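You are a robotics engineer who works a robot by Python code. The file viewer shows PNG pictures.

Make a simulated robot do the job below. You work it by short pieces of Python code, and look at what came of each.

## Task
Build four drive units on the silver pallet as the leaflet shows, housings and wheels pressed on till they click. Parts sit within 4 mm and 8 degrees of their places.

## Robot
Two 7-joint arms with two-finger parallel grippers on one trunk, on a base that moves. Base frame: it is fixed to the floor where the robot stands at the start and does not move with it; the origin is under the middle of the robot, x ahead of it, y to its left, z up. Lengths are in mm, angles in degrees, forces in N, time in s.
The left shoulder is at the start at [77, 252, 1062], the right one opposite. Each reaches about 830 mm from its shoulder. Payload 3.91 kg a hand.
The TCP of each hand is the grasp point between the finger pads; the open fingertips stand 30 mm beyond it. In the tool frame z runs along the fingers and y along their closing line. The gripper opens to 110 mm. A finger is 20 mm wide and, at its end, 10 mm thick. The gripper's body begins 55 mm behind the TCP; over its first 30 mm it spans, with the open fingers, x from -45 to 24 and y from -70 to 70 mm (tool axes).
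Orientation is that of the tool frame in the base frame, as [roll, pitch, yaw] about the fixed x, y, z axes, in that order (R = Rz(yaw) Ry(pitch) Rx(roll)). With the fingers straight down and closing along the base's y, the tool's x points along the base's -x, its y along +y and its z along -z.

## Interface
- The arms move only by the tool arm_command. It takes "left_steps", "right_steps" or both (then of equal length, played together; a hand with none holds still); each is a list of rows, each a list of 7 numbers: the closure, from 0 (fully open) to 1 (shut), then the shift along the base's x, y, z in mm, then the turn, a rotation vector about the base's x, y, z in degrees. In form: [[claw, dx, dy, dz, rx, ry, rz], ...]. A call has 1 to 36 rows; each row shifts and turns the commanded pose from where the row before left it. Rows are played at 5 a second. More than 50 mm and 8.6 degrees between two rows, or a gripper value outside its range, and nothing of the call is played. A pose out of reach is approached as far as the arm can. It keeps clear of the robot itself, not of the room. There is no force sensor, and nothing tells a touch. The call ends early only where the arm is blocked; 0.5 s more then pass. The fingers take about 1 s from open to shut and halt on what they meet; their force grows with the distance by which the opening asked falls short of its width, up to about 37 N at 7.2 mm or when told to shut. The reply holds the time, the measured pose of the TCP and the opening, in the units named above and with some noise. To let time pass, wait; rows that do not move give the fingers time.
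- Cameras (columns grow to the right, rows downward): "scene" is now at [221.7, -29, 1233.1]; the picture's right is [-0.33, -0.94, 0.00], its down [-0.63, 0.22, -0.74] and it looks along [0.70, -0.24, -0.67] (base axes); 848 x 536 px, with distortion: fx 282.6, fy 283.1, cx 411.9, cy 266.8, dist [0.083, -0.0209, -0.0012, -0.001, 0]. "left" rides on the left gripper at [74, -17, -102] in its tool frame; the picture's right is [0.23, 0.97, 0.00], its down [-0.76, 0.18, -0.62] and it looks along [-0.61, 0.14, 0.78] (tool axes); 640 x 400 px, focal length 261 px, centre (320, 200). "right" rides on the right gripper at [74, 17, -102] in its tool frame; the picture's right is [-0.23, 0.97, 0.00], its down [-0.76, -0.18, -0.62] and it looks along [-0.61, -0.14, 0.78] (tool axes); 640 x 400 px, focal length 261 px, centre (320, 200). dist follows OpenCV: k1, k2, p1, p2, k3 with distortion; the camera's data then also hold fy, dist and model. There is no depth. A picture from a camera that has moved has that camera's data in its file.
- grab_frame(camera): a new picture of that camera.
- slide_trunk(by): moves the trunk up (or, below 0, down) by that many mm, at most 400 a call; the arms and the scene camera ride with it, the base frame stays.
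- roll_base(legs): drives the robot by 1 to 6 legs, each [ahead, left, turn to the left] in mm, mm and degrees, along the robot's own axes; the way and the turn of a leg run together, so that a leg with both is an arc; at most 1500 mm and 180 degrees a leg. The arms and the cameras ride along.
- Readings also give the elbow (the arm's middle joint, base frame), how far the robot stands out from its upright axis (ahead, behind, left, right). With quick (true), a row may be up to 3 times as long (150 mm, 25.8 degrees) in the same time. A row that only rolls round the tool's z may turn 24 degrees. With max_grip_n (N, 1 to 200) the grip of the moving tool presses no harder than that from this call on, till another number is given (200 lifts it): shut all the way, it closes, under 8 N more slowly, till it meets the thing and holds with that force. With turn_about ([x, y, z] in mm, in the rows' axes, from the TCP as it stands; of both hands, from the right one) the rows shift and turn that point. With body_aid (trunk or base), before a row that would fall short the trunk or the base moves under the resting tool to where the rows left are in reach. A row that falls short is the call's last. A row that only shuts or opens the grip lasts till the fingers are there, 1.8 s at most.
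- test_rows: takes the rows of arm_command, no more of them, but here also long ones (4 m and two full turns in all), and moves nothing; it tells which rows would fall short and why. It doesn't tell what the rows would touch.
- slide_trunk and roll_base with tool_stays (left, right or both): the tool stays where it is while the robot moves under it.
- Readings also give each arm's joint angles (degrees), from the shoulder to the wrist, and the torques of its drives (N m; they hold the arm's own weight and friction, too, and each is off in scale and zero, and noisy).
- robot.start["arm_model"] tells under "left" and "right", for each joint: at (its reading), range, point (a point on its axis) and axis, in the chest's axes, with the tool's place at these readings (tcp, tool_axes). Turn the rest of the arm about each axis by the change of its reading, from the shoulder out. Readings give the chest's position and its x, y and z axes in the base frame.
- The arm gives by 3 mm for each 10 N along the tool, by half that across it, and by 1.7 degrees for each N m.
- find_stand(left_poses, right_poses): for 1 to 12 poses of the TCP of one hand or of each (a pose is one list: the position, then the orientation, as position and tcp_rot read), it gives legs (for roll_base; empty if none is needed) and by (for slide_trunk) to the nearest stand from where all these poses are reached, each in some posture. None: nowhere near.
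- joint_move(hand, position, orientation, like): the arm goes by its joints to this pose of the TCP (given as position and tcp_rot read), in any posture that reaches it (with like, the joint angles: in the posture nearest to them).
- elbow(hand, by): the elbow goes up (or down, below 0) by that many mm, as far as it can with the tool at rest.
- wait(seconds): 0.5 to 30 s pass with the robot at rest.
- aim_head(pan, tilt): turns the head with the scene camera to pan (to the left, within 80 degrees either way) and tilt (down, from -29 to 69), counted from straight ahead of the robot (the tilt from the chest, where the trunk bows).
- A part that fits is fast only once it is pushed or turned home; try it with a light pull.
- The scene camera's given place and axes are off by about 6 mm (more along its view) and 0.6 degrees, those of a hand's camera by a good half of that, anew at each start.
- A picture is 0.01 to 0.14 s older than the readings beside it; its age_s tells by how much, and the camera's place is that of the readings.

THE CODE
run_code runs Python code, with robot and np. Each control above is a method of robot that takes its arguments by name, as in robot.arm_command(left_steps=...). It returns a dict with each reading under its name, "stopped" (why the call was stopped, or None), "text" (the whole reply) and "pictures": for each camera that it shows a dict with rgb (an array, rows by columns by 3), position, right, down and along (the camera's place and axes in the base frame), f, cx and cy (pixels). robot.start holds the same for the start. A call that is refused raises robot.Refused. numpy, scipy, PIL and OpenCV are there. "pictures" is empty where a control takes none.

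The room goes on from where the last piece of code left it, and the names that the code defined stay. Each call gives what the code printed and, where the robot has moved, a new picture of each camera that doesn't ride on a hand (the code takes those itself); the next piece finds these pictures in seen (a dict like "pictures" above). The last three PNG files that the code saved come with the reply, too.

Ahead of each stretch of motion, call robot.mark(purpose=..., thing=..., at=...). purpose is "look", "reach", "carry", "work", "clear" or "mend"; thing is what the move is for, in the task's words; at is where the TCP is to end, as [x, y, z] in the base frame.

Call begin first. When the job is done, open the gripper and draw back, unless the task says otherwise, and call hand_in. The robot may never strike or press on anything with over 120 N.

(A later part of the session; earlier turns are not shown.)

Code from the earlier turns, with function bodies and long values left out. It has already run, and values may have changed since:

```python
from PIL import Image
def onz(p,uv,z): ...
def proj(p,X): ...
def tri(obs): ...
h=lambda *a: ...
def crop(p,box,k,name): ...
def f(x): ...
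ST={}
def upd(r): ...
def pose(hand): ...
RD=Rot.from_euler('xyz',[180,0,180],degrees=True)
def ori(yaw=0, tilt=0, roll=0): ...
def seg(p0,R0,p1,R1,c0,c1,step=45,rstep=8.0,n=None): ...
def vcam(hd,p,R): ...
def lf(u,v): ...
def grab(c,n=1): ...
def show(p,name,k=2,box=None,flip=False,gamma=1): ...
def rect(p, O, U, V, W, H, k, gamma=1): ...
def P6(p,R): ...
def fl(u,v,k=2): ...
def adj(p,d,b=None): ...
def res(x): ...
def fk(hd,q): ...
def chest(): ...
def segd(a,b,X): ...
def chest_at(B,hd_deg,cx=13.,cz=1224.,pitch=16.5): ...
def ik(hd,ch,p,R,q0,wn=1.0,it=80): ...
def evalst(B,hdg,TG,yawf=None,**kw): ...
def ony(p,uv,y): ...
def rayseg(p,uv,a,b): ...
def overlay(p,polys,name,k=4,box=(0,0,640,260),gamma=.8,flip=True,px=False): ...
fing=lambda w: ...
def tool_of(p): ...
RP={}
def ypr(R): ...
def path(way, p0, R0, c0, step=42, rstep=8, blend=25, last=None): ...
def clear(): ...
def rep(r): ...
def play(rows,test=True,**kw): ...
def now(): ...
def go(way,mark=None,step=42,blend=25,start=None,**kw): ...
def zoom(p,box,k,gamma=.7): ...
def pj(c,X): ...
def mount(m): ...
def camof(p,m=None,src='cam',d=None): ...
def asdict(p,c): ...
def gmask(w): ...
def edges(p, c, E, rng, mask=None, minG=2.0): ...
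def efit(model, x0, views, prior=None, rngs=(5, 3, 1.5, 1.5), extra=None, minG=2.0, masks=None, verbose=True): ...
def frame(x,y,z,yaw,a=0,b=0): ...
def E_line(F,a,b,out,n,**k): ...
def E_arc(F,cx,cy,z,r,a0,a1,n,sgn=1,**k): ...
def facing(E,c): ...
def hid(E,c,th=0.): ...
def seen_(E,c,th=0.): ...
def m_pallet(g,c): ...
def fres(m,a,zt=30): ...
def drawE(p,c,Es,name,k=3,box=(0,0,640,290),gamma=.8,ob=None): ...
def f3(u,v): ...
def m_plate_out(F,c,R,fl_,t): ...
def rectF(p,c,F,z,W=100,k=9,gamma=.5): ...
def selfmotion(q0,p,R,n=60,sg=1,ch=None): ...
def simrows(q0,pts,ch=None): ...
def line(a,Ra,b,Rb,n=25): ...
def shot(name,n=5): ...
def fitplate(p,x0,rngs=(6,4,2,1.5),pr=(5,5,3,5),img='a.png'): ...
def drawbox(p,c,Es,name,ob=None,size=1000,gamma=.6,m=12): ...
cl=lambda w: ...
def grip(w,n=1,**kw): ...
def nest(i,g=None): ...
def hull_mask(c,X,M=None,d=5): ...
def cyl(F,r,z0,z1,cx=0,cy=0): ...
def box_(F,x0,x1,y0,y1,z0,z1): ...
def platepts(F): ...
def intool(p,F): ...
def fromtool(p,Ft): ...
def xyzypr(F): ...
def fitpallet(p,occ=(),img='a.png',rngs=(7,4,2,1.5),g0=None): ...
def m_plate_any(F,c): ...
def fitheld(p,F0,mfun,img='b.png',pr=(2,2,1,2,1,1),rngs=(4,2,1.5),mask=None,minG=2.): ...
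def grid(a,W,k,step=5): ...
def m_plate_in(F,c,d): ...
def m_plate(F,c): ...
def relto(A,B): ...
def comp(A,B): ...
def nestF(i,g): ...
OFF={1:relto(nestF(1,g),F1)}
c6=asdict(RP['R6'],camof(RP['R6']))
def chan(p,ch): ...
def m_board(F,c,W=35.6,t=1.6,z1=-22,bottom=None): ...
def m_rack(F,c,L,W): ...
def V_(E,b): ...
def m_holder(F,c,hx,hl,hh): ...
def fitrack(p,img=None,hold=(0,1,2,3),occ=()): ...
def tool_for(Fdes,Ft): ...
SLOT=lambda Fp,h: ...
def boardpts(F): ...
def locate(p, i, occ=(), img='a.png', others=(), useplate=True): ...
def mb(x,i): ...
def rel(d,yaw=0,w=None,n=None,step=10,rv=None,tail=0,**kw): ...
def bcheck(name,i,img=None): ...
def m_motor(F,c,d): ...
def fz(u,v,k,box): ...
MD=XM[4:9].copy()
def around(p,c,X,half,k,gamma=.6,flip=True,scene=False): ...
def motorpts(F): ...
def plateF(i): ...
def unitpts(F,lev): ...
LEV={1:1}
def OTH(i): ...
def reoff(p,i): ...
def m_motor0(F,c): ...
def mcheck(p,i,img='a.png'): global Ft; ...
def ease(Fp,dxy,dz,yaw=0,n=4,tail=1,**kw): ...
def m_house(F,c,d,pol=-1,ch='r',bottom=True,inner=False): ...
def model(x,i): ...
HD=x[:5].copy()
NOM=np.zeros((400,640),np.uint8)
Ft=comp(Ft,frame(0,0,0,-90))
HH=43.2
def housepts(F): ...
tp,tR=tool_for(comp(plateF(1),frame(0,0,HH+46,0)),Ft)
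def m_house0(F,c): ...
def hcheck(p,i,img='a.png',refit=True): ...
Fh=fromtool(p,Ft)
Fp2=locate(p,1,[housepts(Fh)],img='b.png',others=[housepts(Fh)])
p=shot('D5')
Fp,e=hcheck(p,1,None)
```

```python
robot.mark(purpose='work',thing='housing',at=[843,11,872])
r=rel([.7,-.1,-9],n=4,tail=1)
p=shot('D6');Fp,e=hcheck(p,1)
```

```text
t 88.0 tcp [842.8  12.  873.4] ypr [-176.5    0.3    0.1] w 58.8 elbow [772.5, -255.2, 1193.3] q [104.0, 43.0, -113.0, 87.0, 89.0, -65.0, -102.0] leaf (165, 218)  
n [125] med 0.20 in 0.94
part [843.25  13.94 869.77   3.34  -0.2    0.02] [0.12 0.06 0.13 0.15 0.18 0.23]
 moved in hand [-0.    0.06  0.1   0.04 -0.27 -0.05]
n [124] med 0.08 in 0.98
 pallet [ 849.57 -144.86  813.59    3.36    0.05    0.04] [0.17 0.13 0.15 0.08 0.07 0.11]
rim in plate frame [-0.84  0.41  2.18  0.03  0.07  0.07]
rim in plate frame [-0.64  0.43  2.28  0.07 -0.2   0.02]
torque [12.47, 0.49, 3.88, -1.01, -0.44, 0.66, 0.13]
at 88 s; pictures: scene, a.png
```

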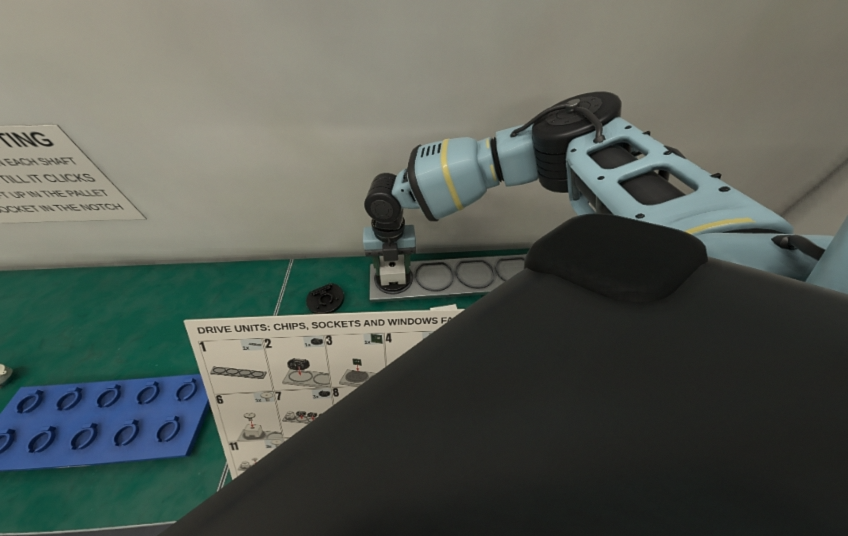

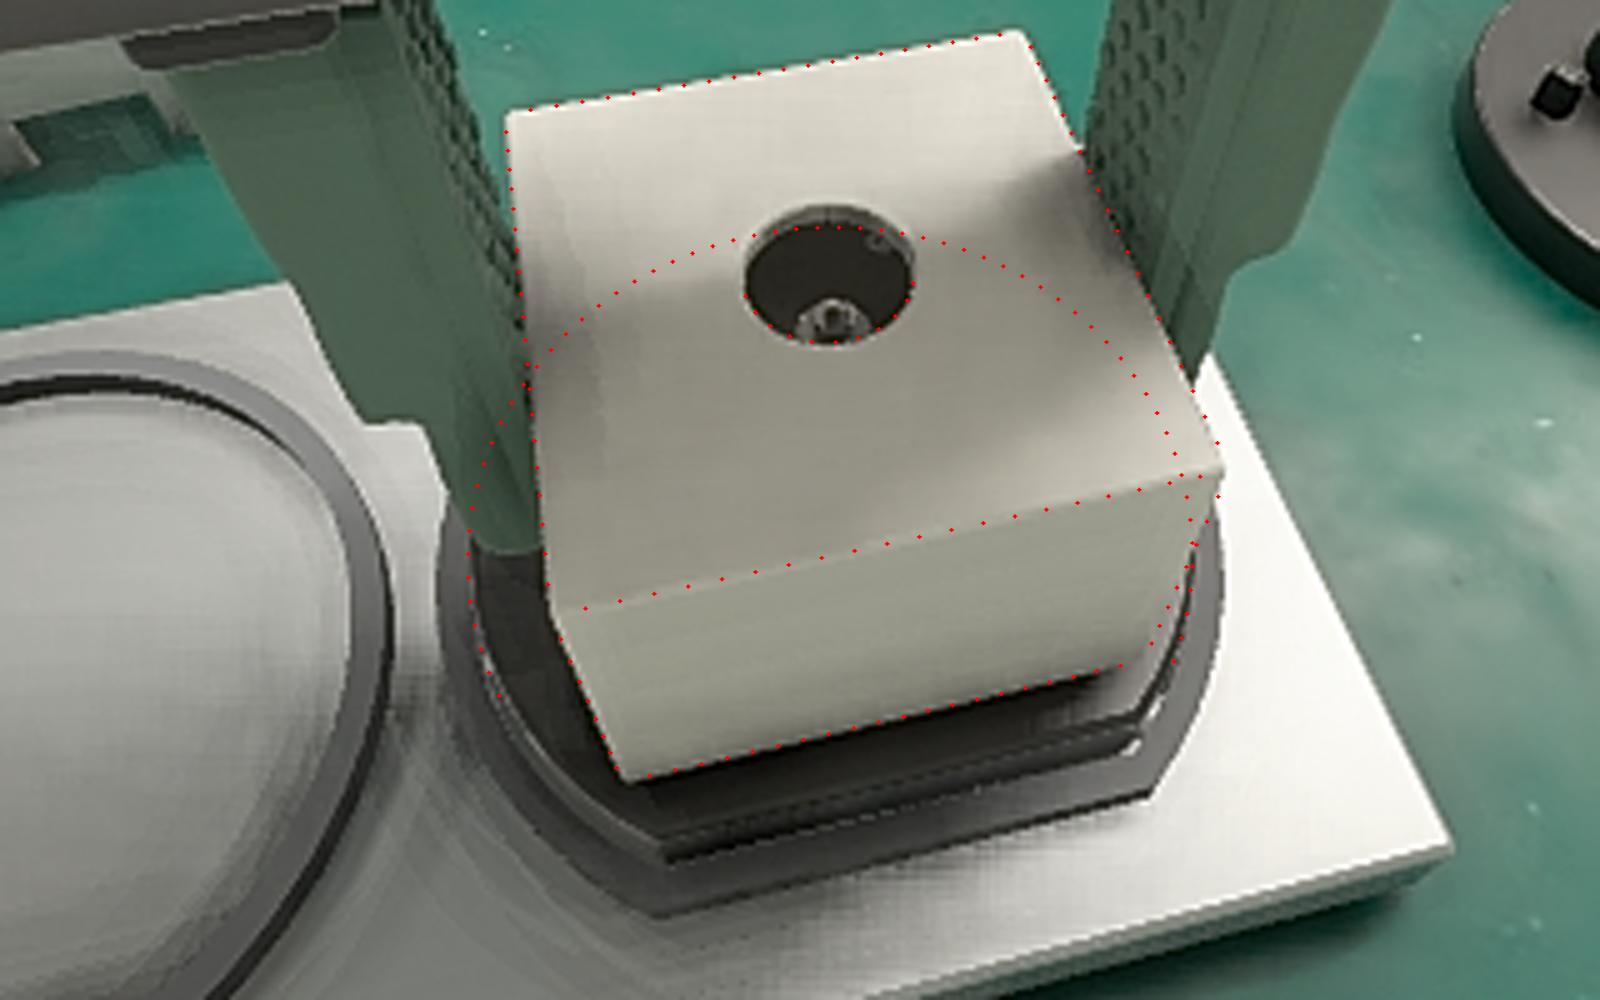

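```python
r=rel([0,0,-6],n=3,tail=1)
p=shot('D7');Fp,e=hcheck(p,1,None)
```

```text
t 88.9 tcp [842.9  12.1 873.3] ypr [-176.5    0.3    0.1] w 58.8 elbow [771.5, -258.7, 1193.2] q [103.0, 42.0, -113.0, 87.0, 89.0, -65.0, -102.0] leaf (164, 217)  
n [124] med 0.17 in 0.96
part [843.36  14.09 869.74   3.34  -0.25   0.02] [0.11 0.06 0.13 0.15 0.18 0.23]
 moved in hand [-0.03  0.04  0.1   0.03 -0.31 -0.03]
n [122] med 0.08 in 0.98
 pallet [ 849.58 -144.8   813.6     3.36    0.06    0.04] [0.17 0.13 0.15 0.08 0.07 0.11]
rim in plate frame [-0.71  0.49  2.14  0.04  0.05  0.05]
rim in plate frame [-0.51  0.52  2.24  0.07 -0.25  0.02]
torque [8.08, -0.45, 1.87, -1.39, -0.58, 1.27, 0.12]
at 89 s; pictures: scene
```

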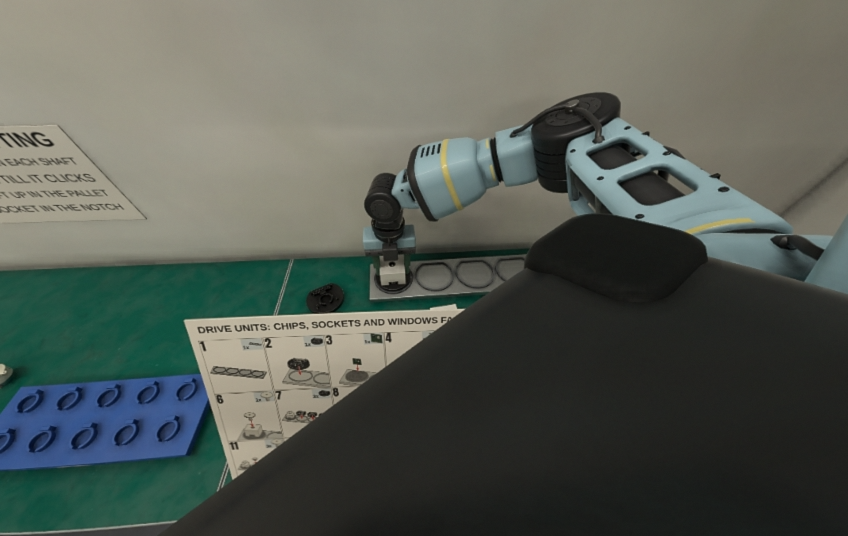

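```python
r=rel([0,0,17],n=4,tail=1)
p=shot('D8');Fp,e=hcheck(p,1,None)
bx=(230,55,400,140)
Image.fromarray(np.ascontiguousarray(np.vstack([zoom(RP[k],bx,9,.55)[::-1,::-1] for k in('D7','D8')]))).save('a.png')
```

```text
t 90.3 tcp [844.9  10.9 879. ] ypr [-176.4    0.5    0.2] w 58.8 elbow [775.8, -261.5, 1198.5] q [105.0, 43.0, -114.0, 88.0, 90.0, -65.0, -102.0] leaf (168, 222)  
n [126] med 0.20 in 0.95
part [845.18  11.79 875.33   3.35  -0.05  -0.12] [0.11 0.06 0.13 0.14 0.18 0.23]
 moved in hand [-0.01  0.06  0.1   0.05 -0.28 -0.06]
n [122] med 0.09 in 0.94
 pallet [ 850.37 -146.11  814.26    3.34    0.05   -0.01] [0.17 0.14 0.17 0.08 0.08 0.11]
rim in plate frame [ 0.06 -0.65  7.07  0.05  0.22 -0.06]
rim in plate frame [ 0.26 -0.64  7.17  0.1  -0.05 -0.12]
torque [19.14, 0.23, 8.12, -0.59, 0.06, 0.11, 0.07]
at 90 s; pictures: scene, a.png
```

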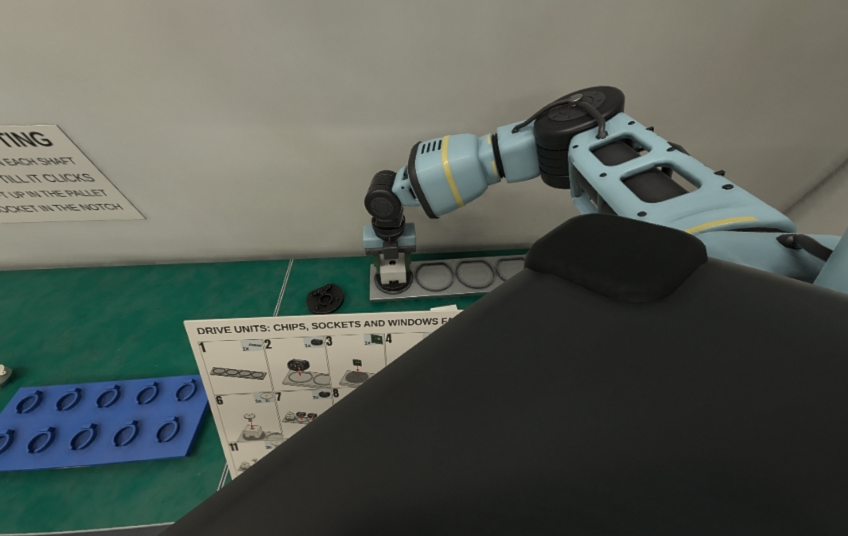

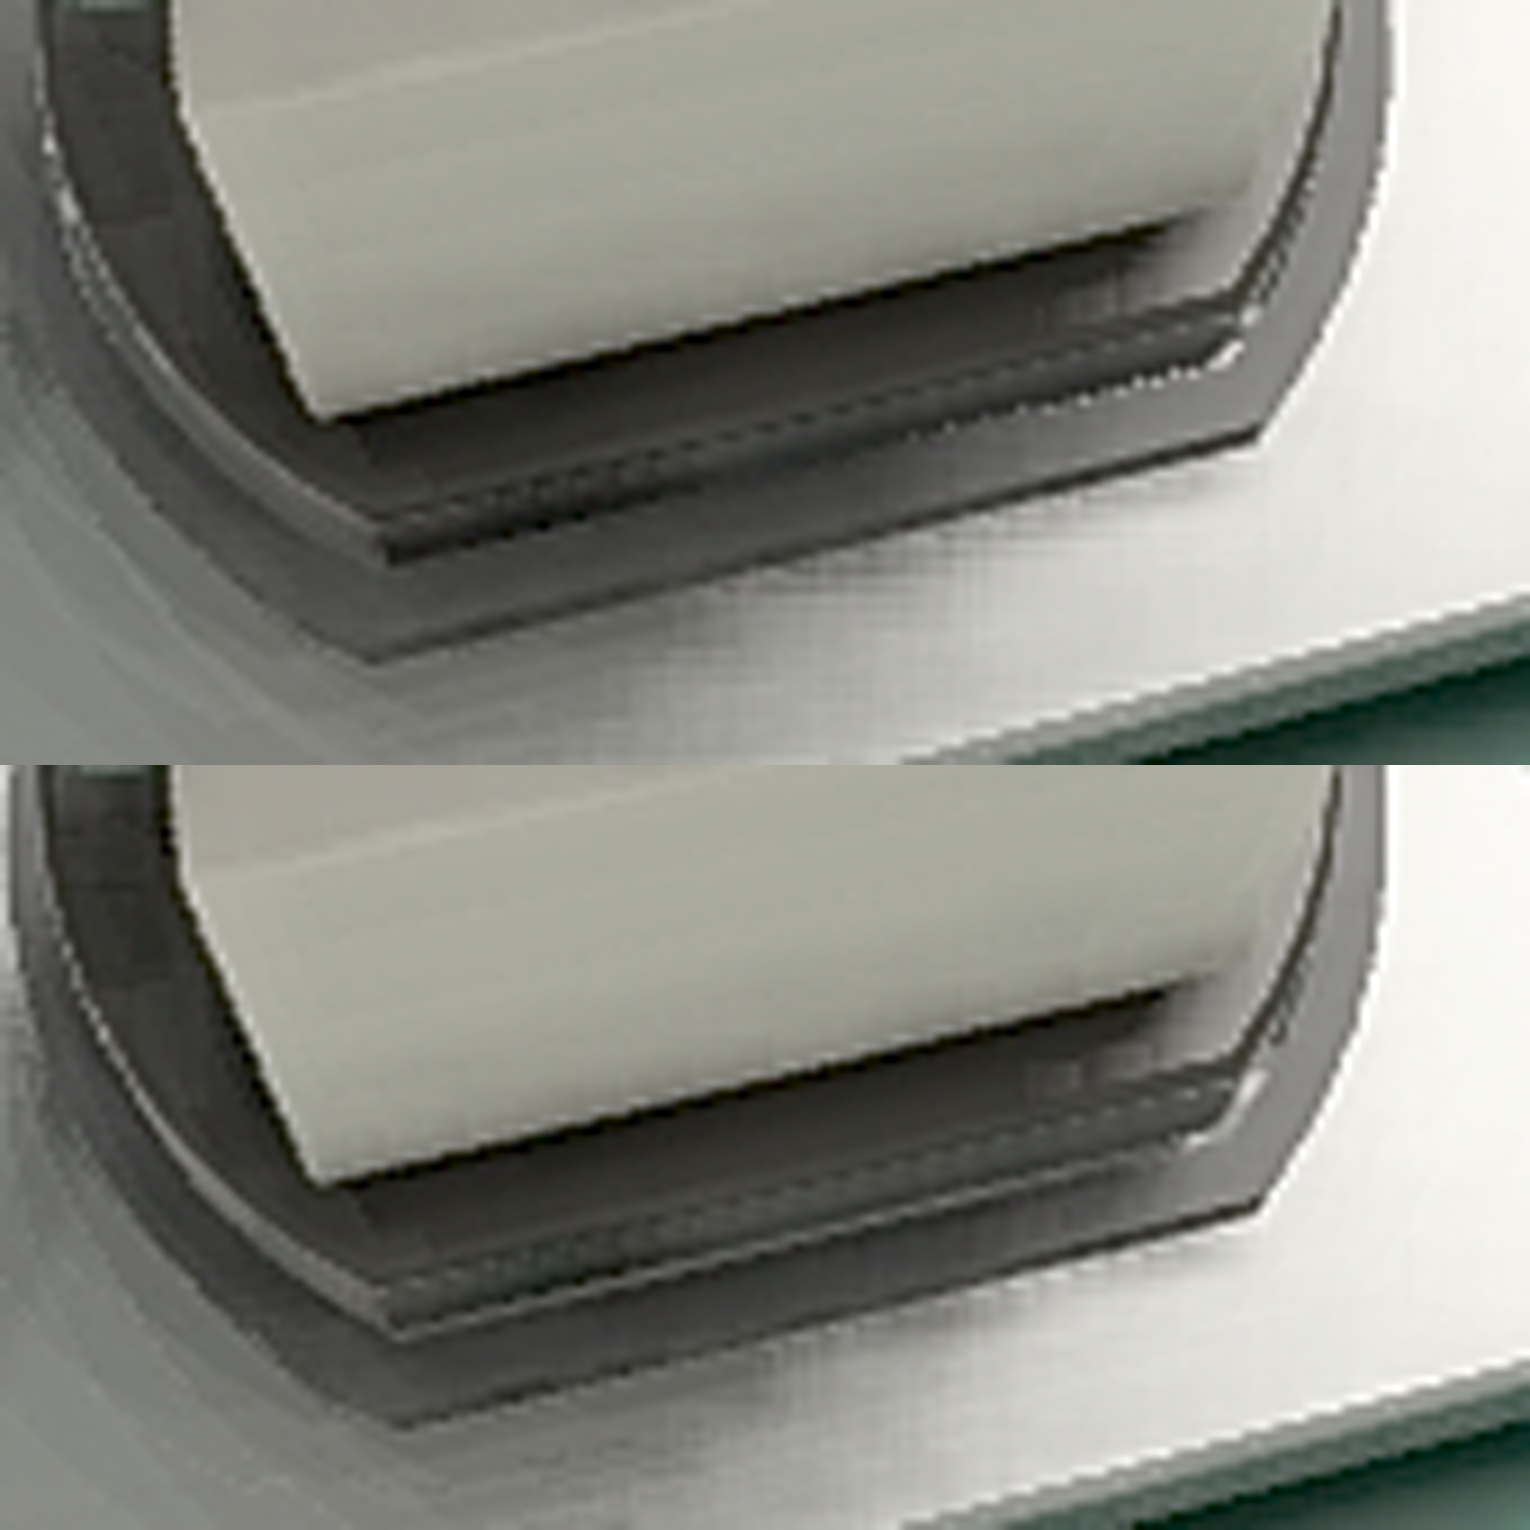

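```python
r=ease(Fp,[-.7,.8],-5.5,n=4)
p=shot('D9');Fp,e=hcheck(p,1,None,False)
```

```text
t 91.3 tcp [843.8  11.1 874.9] ypr [-176.4    0.3   -0. ] w 58.8 elbow [773.3, -257.6, 1195.0] q [104.0, 43.0, -114.0, 87.0, 90.0, -64.0, -102.0] leaf (167, 221)  
n [121] med 0.09 in 0.96
 pallet [ 849.2  -144.47  814.      3.27    0.04    0.05] [0.18 0.13 0.15 0.08 0.07 0.11]
rim in plate frame [ 0.08 -0.07  2.26  0.08  0.05  0.11]
rim in plate frame [ 0.08 -0.07  2.26  0.08  0.05  0.11]
torque [16.59, 0.66, 6.47, -1.22, 0.05, -0.09, 0.02]
at 91 s; pictures: scene
```

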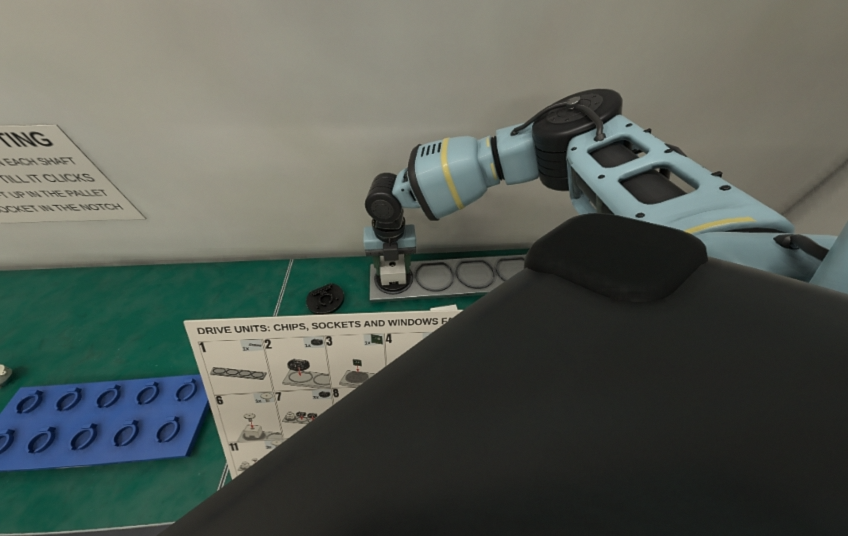

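```python
robot.mark(purpose='clear',thing='housing',at=[835,0,945])
r=play([[cl(74),0,0,1,0,0,0],[cl(74),0,0,1,0,0,0],[cl(74),0,0,0,0,0,0]],test=False)
p0,R0_=now()
r=go([(p0+[0,0,36],None),([836,-25,945],ori(140),cl(74))],step=32,blend=8)
LEV[1]=3
p=shot('D10');show(p,'a.png',3,(0,0,640,290),True,.7)
Fp=locate(p,1,OTH(1),img=None,others=OTH(1),useplate=False)
Fh=fitheld(p,comp(Fp,frame(0,0,HH+2.2,0)),m_house0,None,pr=(1.5,1.5,1.5,2,.3,.3),rngs=(3,2,1.5));print(xyzypr(relto(Fp,Fh)))
cB=asdict(RP['B1'],camof(RP['B1']));c2=asdict(RP['A2'],camof(RP['A2']));c3=asdict(RP['A3'],camof(RP['A3']))
print(tri([(cB,f3(1577,86)),(c2,f3(1787,739)),(c6,fl(973,547))]),tri([(cB,f3(1769,55)),(c3,f3(1387,716)),(c6,fl(1030,613))]),tri([(cB,f3(1773,260)),(c6,fl(905,561))]))
```

```text
t 92.0 tcp [841.6  10.2 873.3] ypr [-176.4    0.3   -0. ] w 73.6 elbow [771.1, -257.6, 1196.5] q [104.0, 43.0, -114.0, 88.0, 90.0, -64.0, -102.0] leaf (167, 220)  
t 94.0 tcp [835.5 -26.8 946. ] ypr [139.8   0.2   0.2] w 73.6 elbow [767.0, -312.4, 1228.7] q [113.0, 52.0, -112.0, 99.0, 91.0, -72.0, -58.0] leaf (191, 238)  
n [103] med 0.12 in 0.98
 pallet [ 850.41 -144.71  814.5     2.98    0.05   -0.01] [0.41 0.33 0.35 0.08 0.13 0.14]
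n [79] med 0.10 in 0.96
part [845.56  13.61 869.93   3.19   0.01  -0.1 ] [0.22 0.26 0.55 0.29 0.28 0.2 ]
[-0.41 -0.12 44.74  0.3   0.01 -0.1 ]
(array([ 765.8, -466.6,  837.8]), [[0.2, 1.5], [0.1, -2.7], [-0.5, -0.4]]) (array([ 769. , -537. ,  837.5]), [[-0.5, 2.0], [0.3, -4.6], [-0.7, -1.2]]) (array([ 695.9, -469. ,  837.2]), [[-0.0, -0.1], [-0.0, 0.0]])
at 94 s; pictures: scene, a.png
```

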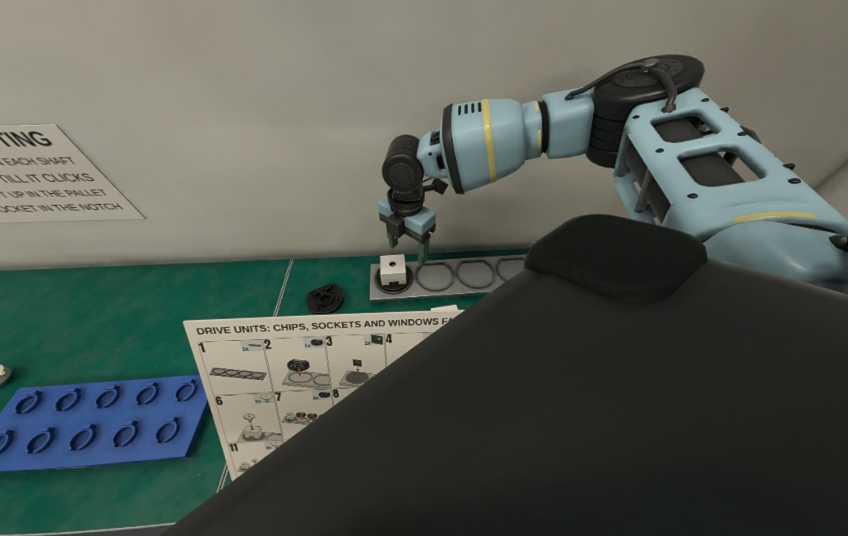

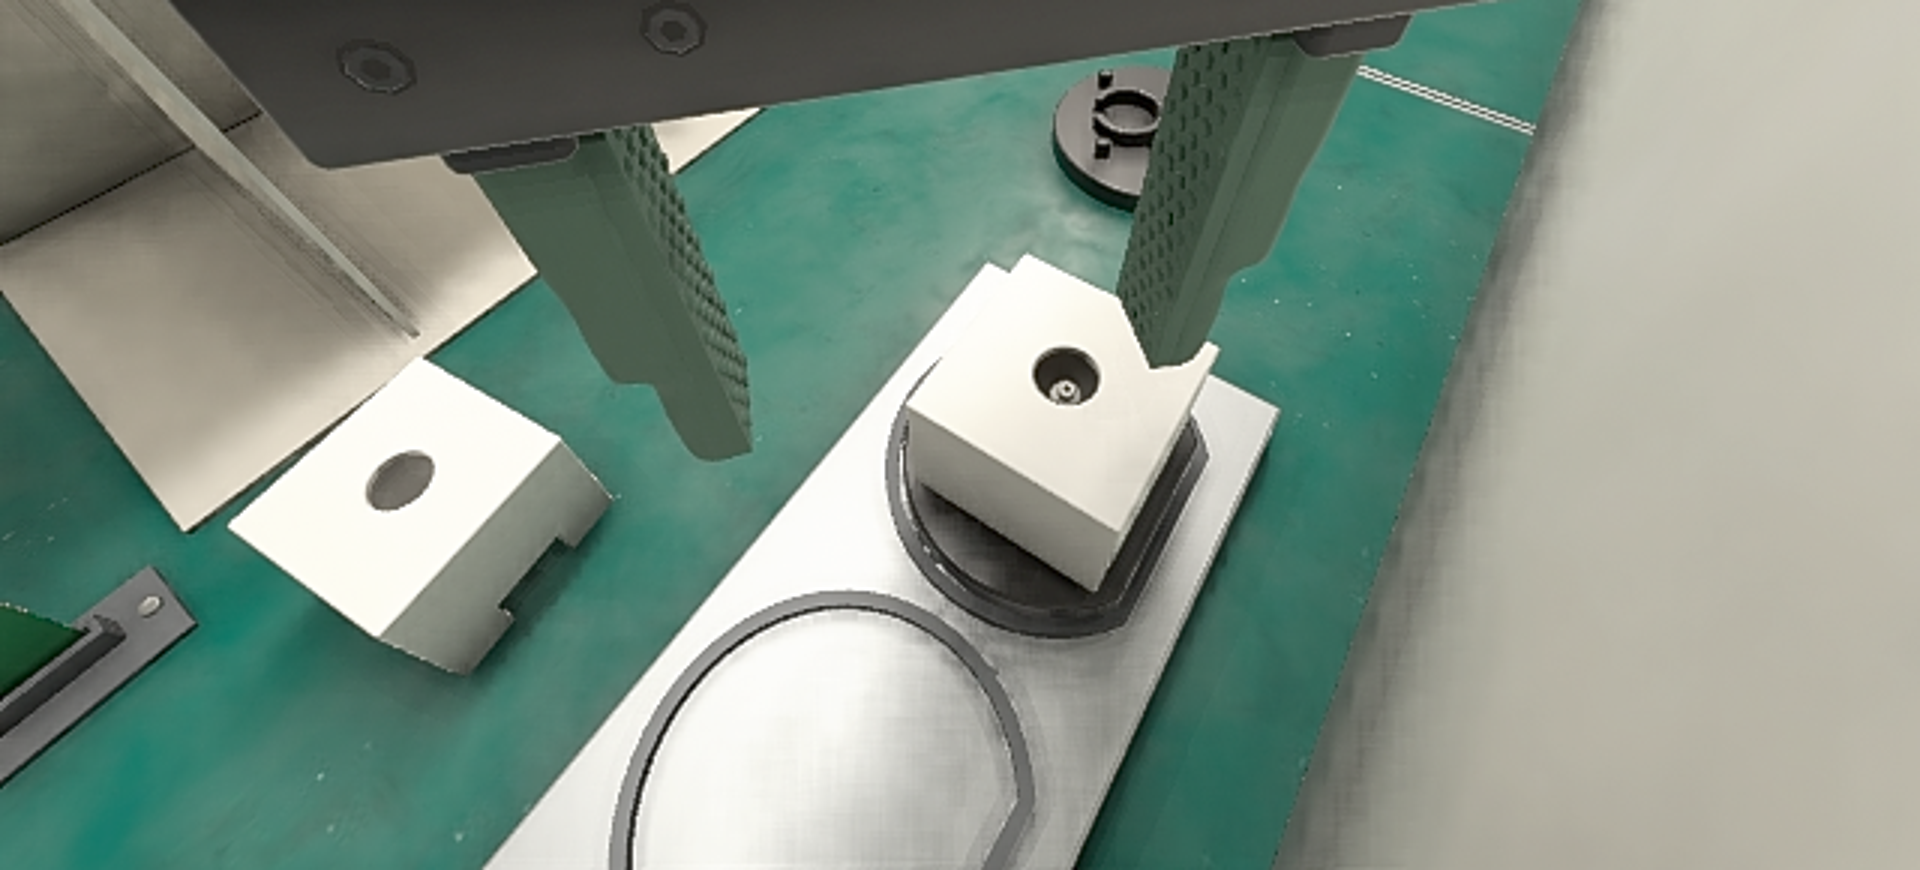

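```python
r=go([([800,-300,925],ori(75),cl(64)),([762,-466,895],ori(30),cl(62))],('reach','wheel'),blend=30)
p=shot('E1');show(p,'a.png',3,(0,0,640,290),True,.8)
```

```text
t 97.4 tcp [ 758.  -467.6  895.8] ypr [30.2 -0.1 -0.2] w 63.4 elbow [488.3, -577.3, 1183.5] q [114.0, 123.0, -118.0, 111.0, 78.0, -72.0, -2.0] leaf (235, 342)
at 97 s; pictures: scene, a.png
```

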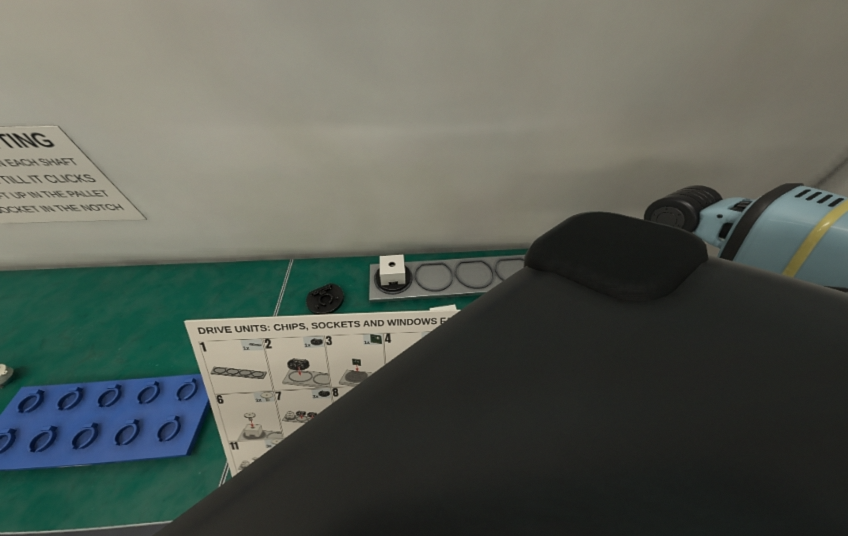

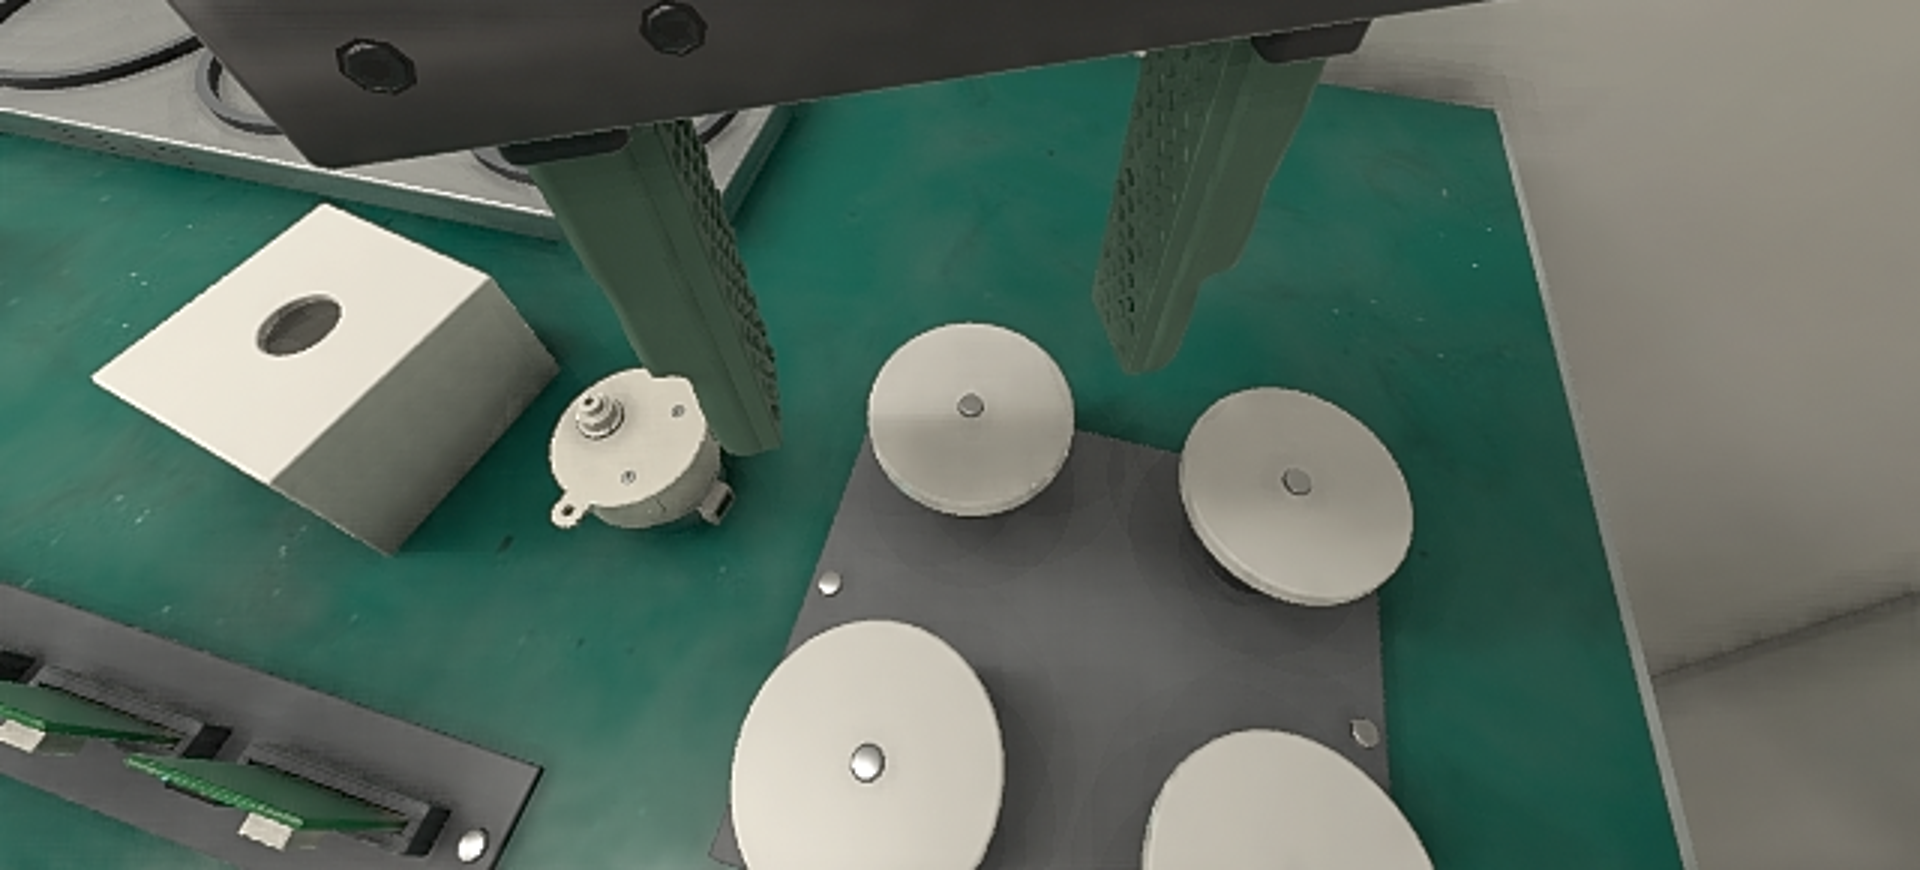

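```python
def m_wheel(F,c,d,pol=-1,ch='r'):
    R,t,rb,hb=d[:4]
    return [hid(E_arc(F,0,0,0,R,0,360,72,pol=pol,ch=ch),c,-.03),seen_(E_arc(F,0,0,-t,R,0,360,72,pol=pol,ch=ch),c,.05)]
views=[RP[k] for k in('E1','B1','B2')]
W0=np.array([[765.8,-466.6],[769,-537],[695.9,-469],[698.6,-539.5]])
def model(x,i):
    c=camof(views[i],d=np.r_[x[11+3*i:14+3*i],0,0,0]);Es=[]
    for j in range(4):Es+=m_wheel(frame(*x[3+2*j:5+2*j],x[2],0),c,[x[0],x[1],2.5,1])
    Es+=m_motor(frame(*x[20:24]),c,MD)
    return c,Es
x=efit(model,np.r_[23.5,5,837,W0.ravel(),np.zeros(9),741,-392.5,826,83],views,np.r_[2,2,4,np.ones(8)*4,.2,.2,.2,np.ones(6)*1.5,3,3,3,2],rngs=(7,5,3,2,1.5))
print(x,efit.sd);XW=x.copy()
c,Es=model(x,0);drawE(views[0],c,Es,'a.png',5,(140,0,480,200),.9,efit.ob[0])
show(RP['B1'],'b.png',11,(0,160,175,290),True,.6)
```

```text
n [260, 305, 194] med 0.11 in 0.98
[  22.77    4.74  837.96  765.6  -468.3   768.35 -537.93  696.11 -470.84
  698.84 -540.51    0.      0.01   -0.13   -0.51    0.91    3.52    0.37
   -0.77    2.94  741.59 -393.31  828.22   83.09] [0.07 0.1  0.49 0.31 0.21 0.32 0.26 0.21 0.21 0.22 0.26 0.2  0.2  0.2
 0.28 0.62 0.28 0.36 0.68 0.32 0.23 0.32 0.47 0.31]
at 97 s; pictures: a.png, b.png
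```

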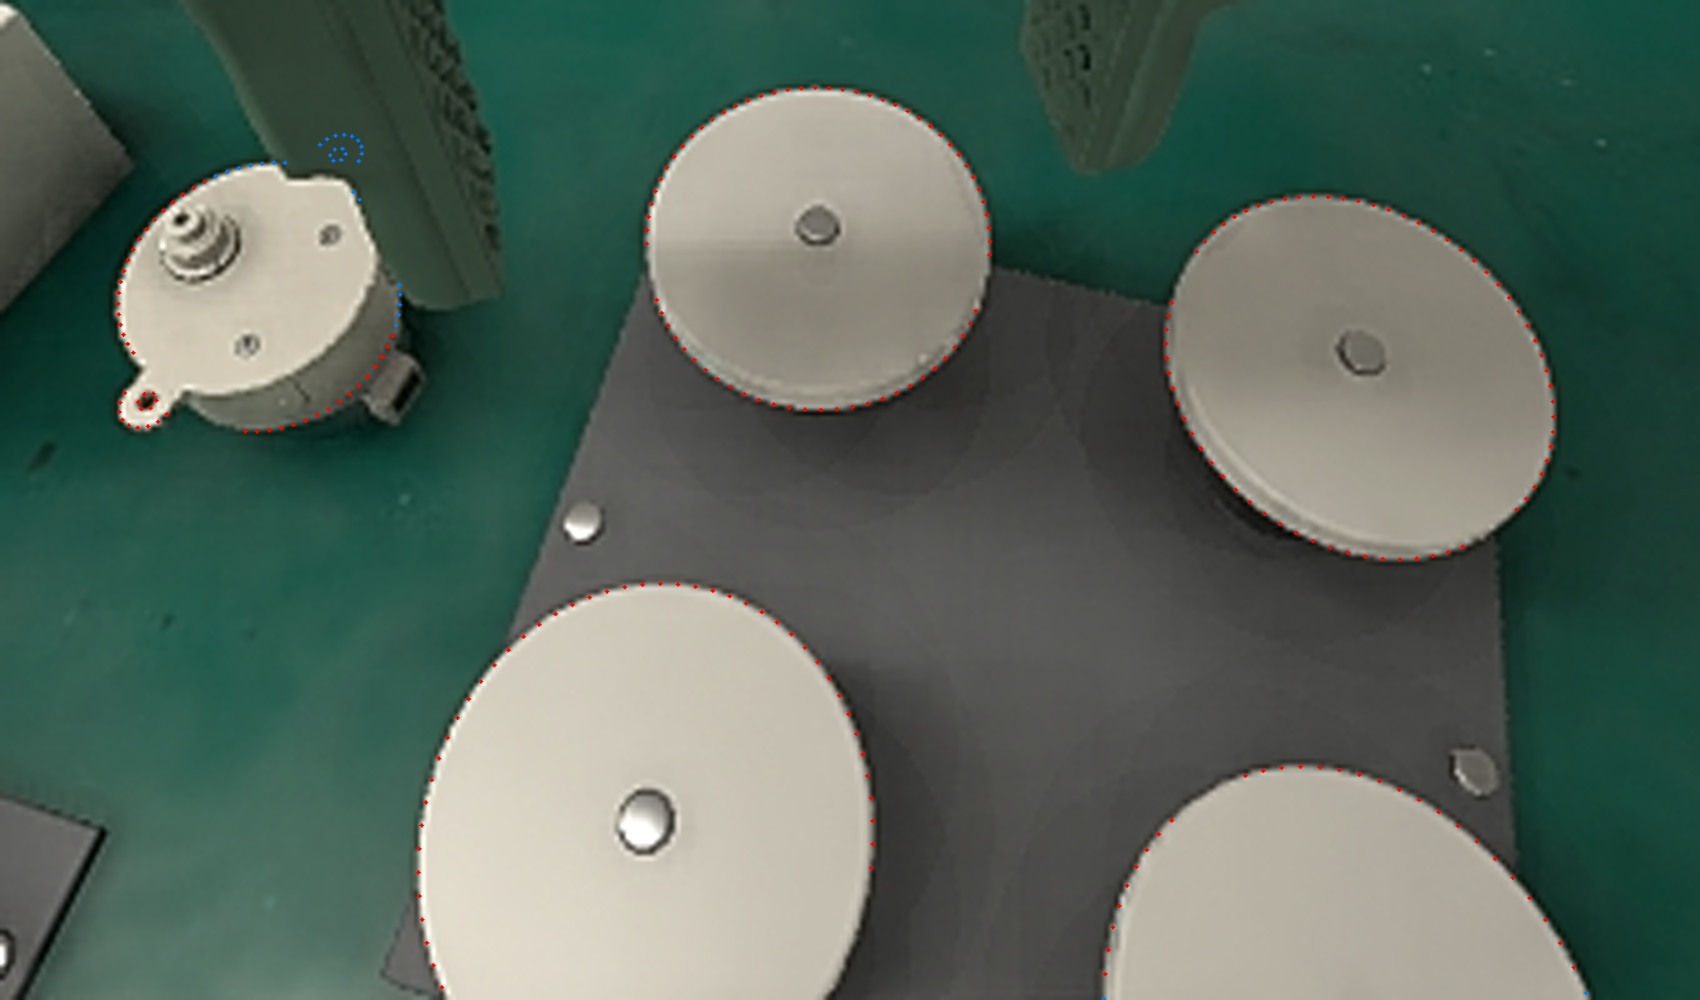

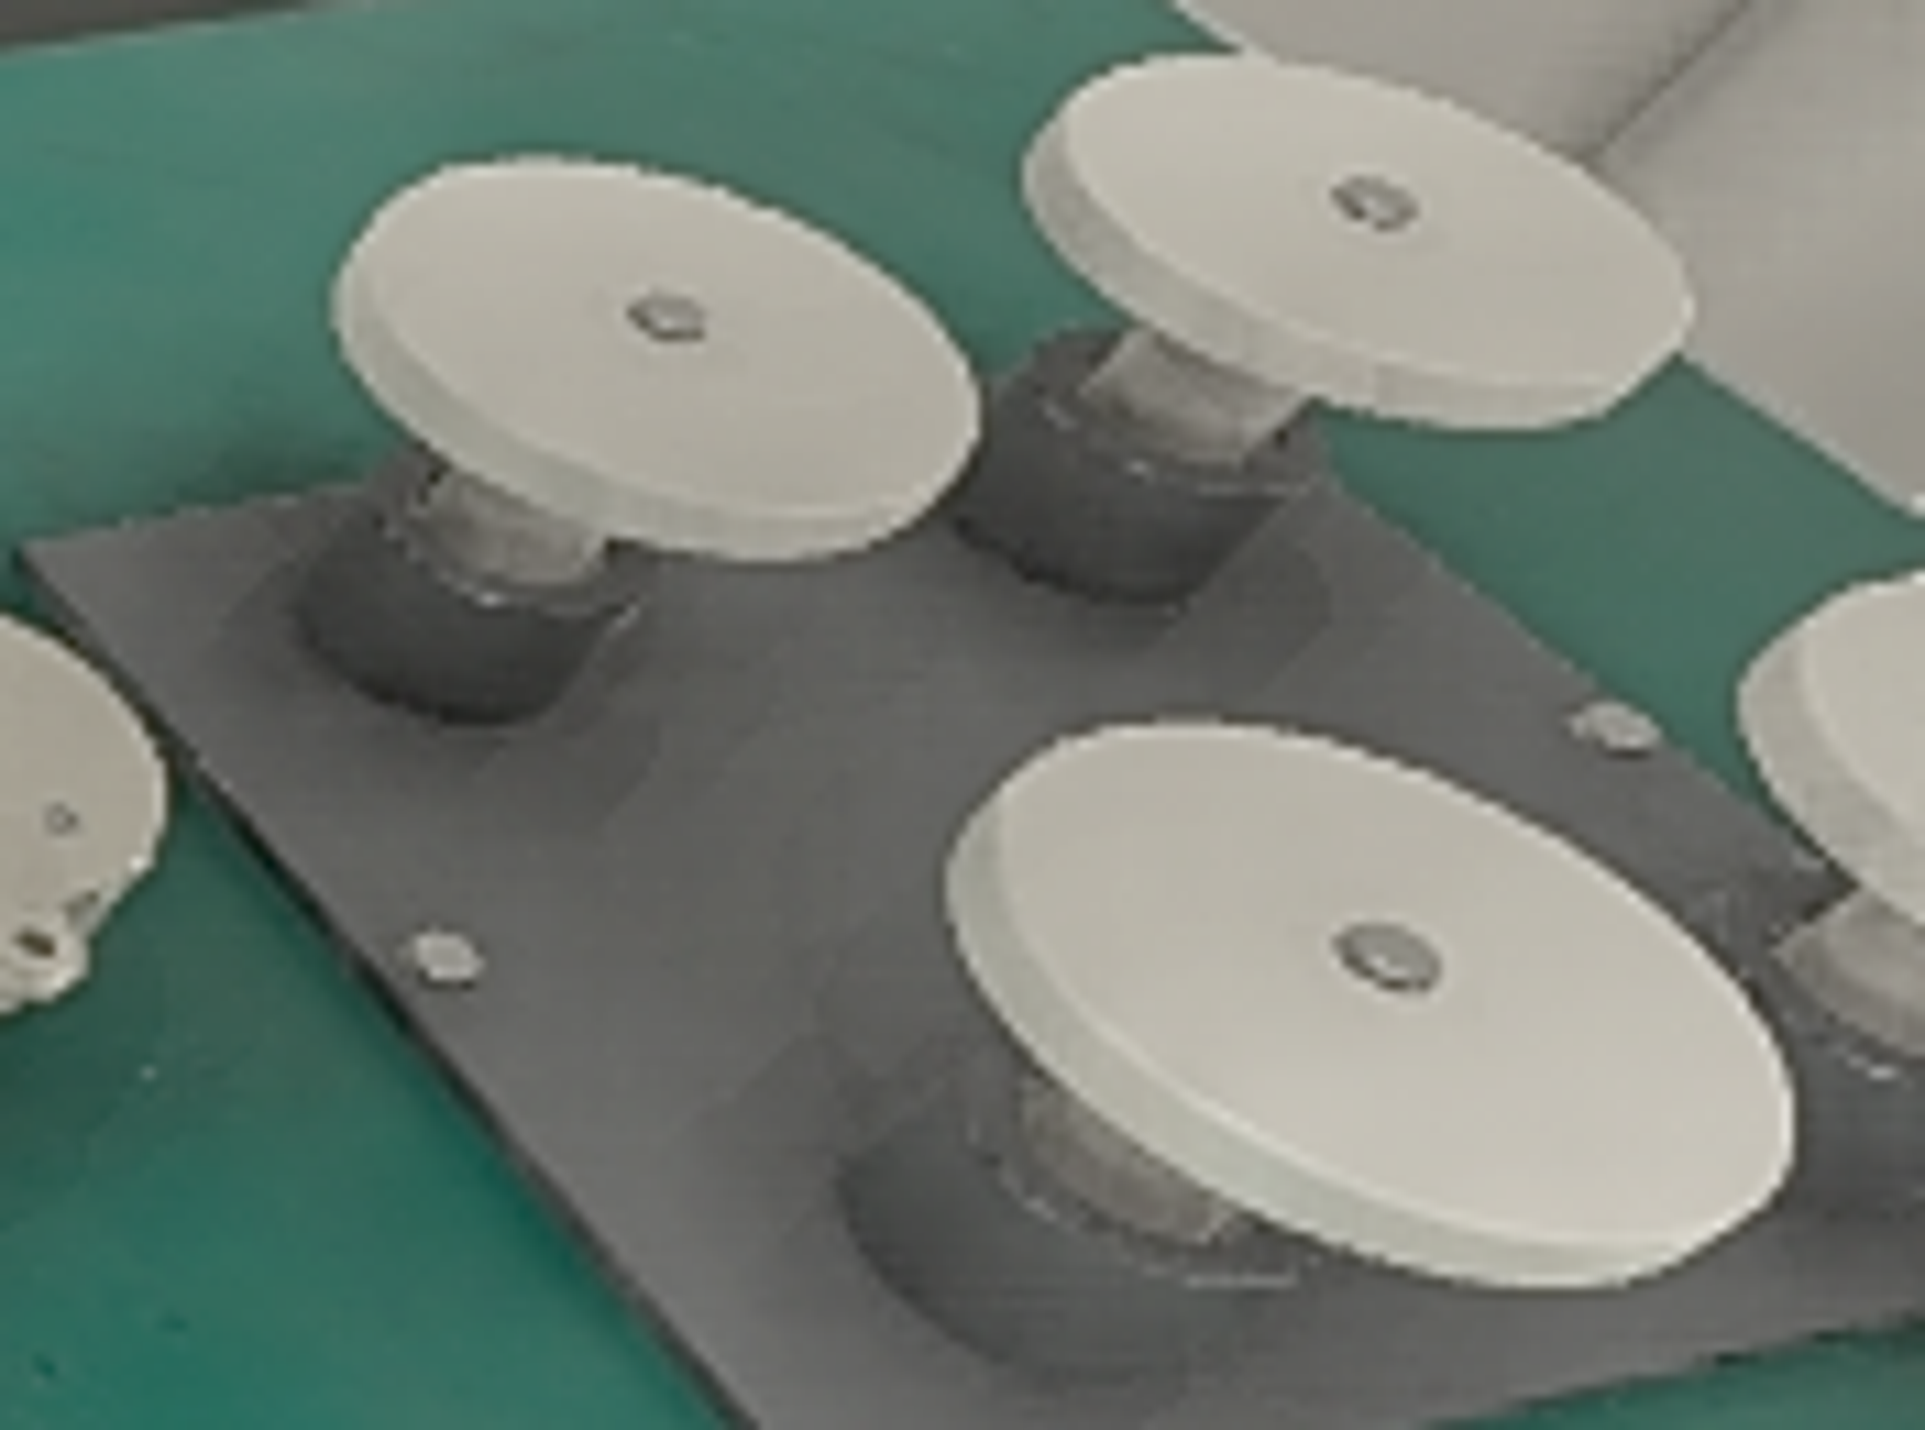

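```python
WD=[22.77,4.74,2.5,1]
r=go([([765.6,-468.3,876],ori(30),cl(58)),([765.6,-468.3,857],ori(30),cl(55))],step=20,blend=6)
r=grip(36)
p=shot('E2')
Fw=fitheld(p,frame(765.6,-468.3,838,30),lambda F,c:m_wheel(F,c,WD),'a.png',pr=(3,3,3,.01,.5,.5),rngs=(7,4,2,1.5));Ft=intool(p,Fw);print(xyzypr(Ft))
c=camof(p)
for j in(1,2):
    Fo=fitheld(p,frame(*XW[3+2*j:5+2*j],838,30),lambda F,c:m_wheel(F,c,WD),None,pr=(3,3,3,.01,.3,.3),rngs=(7,4,2,1.5))
```

```text
t 98.9 tcp [ 767.3 -470.   855.2] ypr [30.1 -0.2 -0.2] w 55.3 elbow [509.5, -572.2, 1181.2] q [116.0, 119.0, -125.0, 106.0, 77.0, -66.0, -3.0] leaf (232, 345)  
t 99.5 tcp [ 767.3 -469.6  855.7] ypr [30.1 -0.2 -0.1] w 44.1 elbow [509.5, -572.2, 1181.2] q [116.0, 119.0, -125.0, 106.0, 77.0, -66.0, -3.0] leaf (232, 345)  
n [47] med 0.11 in 1.00
part [ 767.61 -468.92  835.63   30.      0.19    0.37] [0.23 0.13 0.44 0.01 0.45 0.41]
[   0.75   -0.21   19.7  -179.95    0.02 -179.61]
n [69] med 0.06 in 1.00
part [ 769.35 -537.38  835.62   30.     -0.01   -0.  ] [0.14 0.11 0.24 0.01 0.25 0.25]
n [38] med 0.08 in 1.00
part [ 697.24 -470.21  835.51   30.     -0.01   -0.01] [0.12 0.14 0.41 0.01 0.3  0.3 ]
at 100 s; pictures: scene, a.png
```

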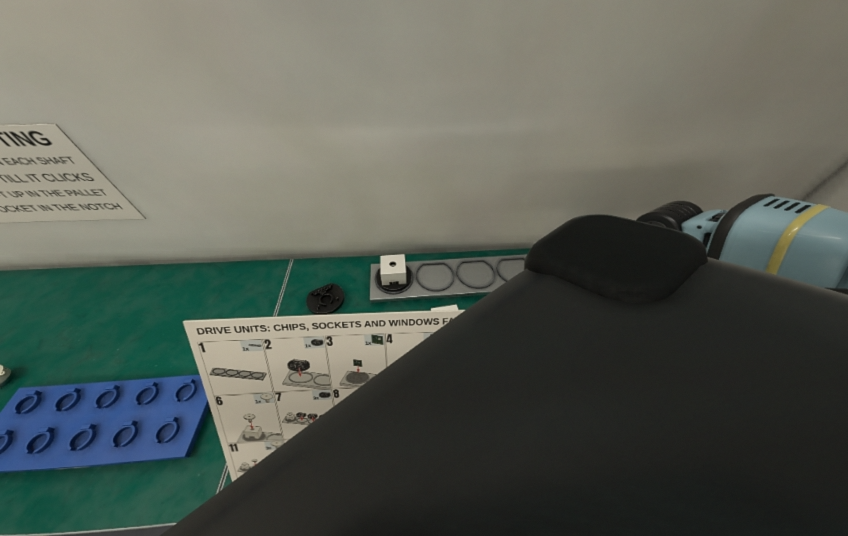

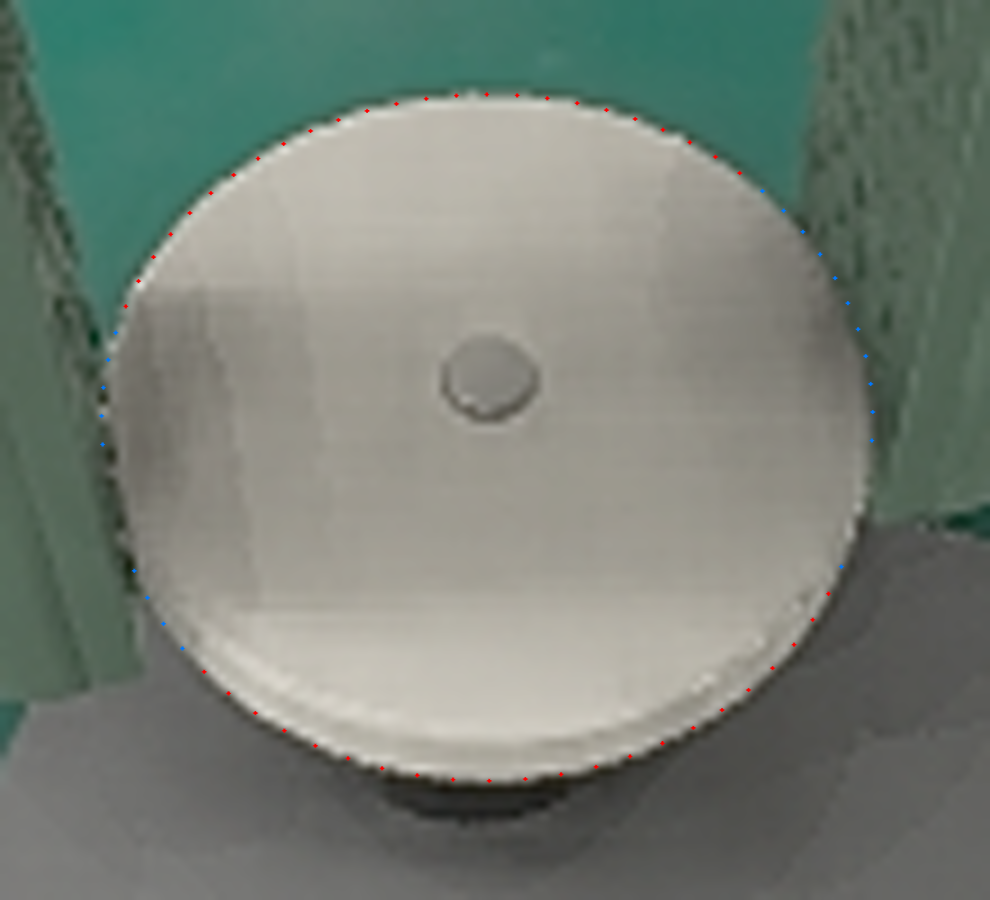

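```python
HW=36.0
OFF[1]=frame(.5,-.15,10.7,.1)
tp,tR=tool_for(comp(plateF(1),frame(0,0,45.4+6+HW,0)),(Ft[0],RD.as_matrix().T));print(tp,ypr(tR))
p0,R0_=now()
r=go([(p0+[0,0,30],None),([790,-400,925],ori(25)),(tp+[-2,-15,12],tR),(tp,tR)],('carry','wheel'),blend=12)
p=shot('E3');show(p,'a.png',6,(190,50,450,230),True,.8)
```

```text
[846.05  12.58 932.14] [ 3.52 -0.    0.  ]
t 102.8 tcp [842.7  13.2 933.2] ypr [3.2 0.4 0.2] w 44.1 elbow [771.5, -265.7, 1228.8] q [112.0, 44.0, -115.0, 92.0, 93.0, -69.0, 79.0] leaf (182, 238)
at 103 s; pictures: scene, a.png
```

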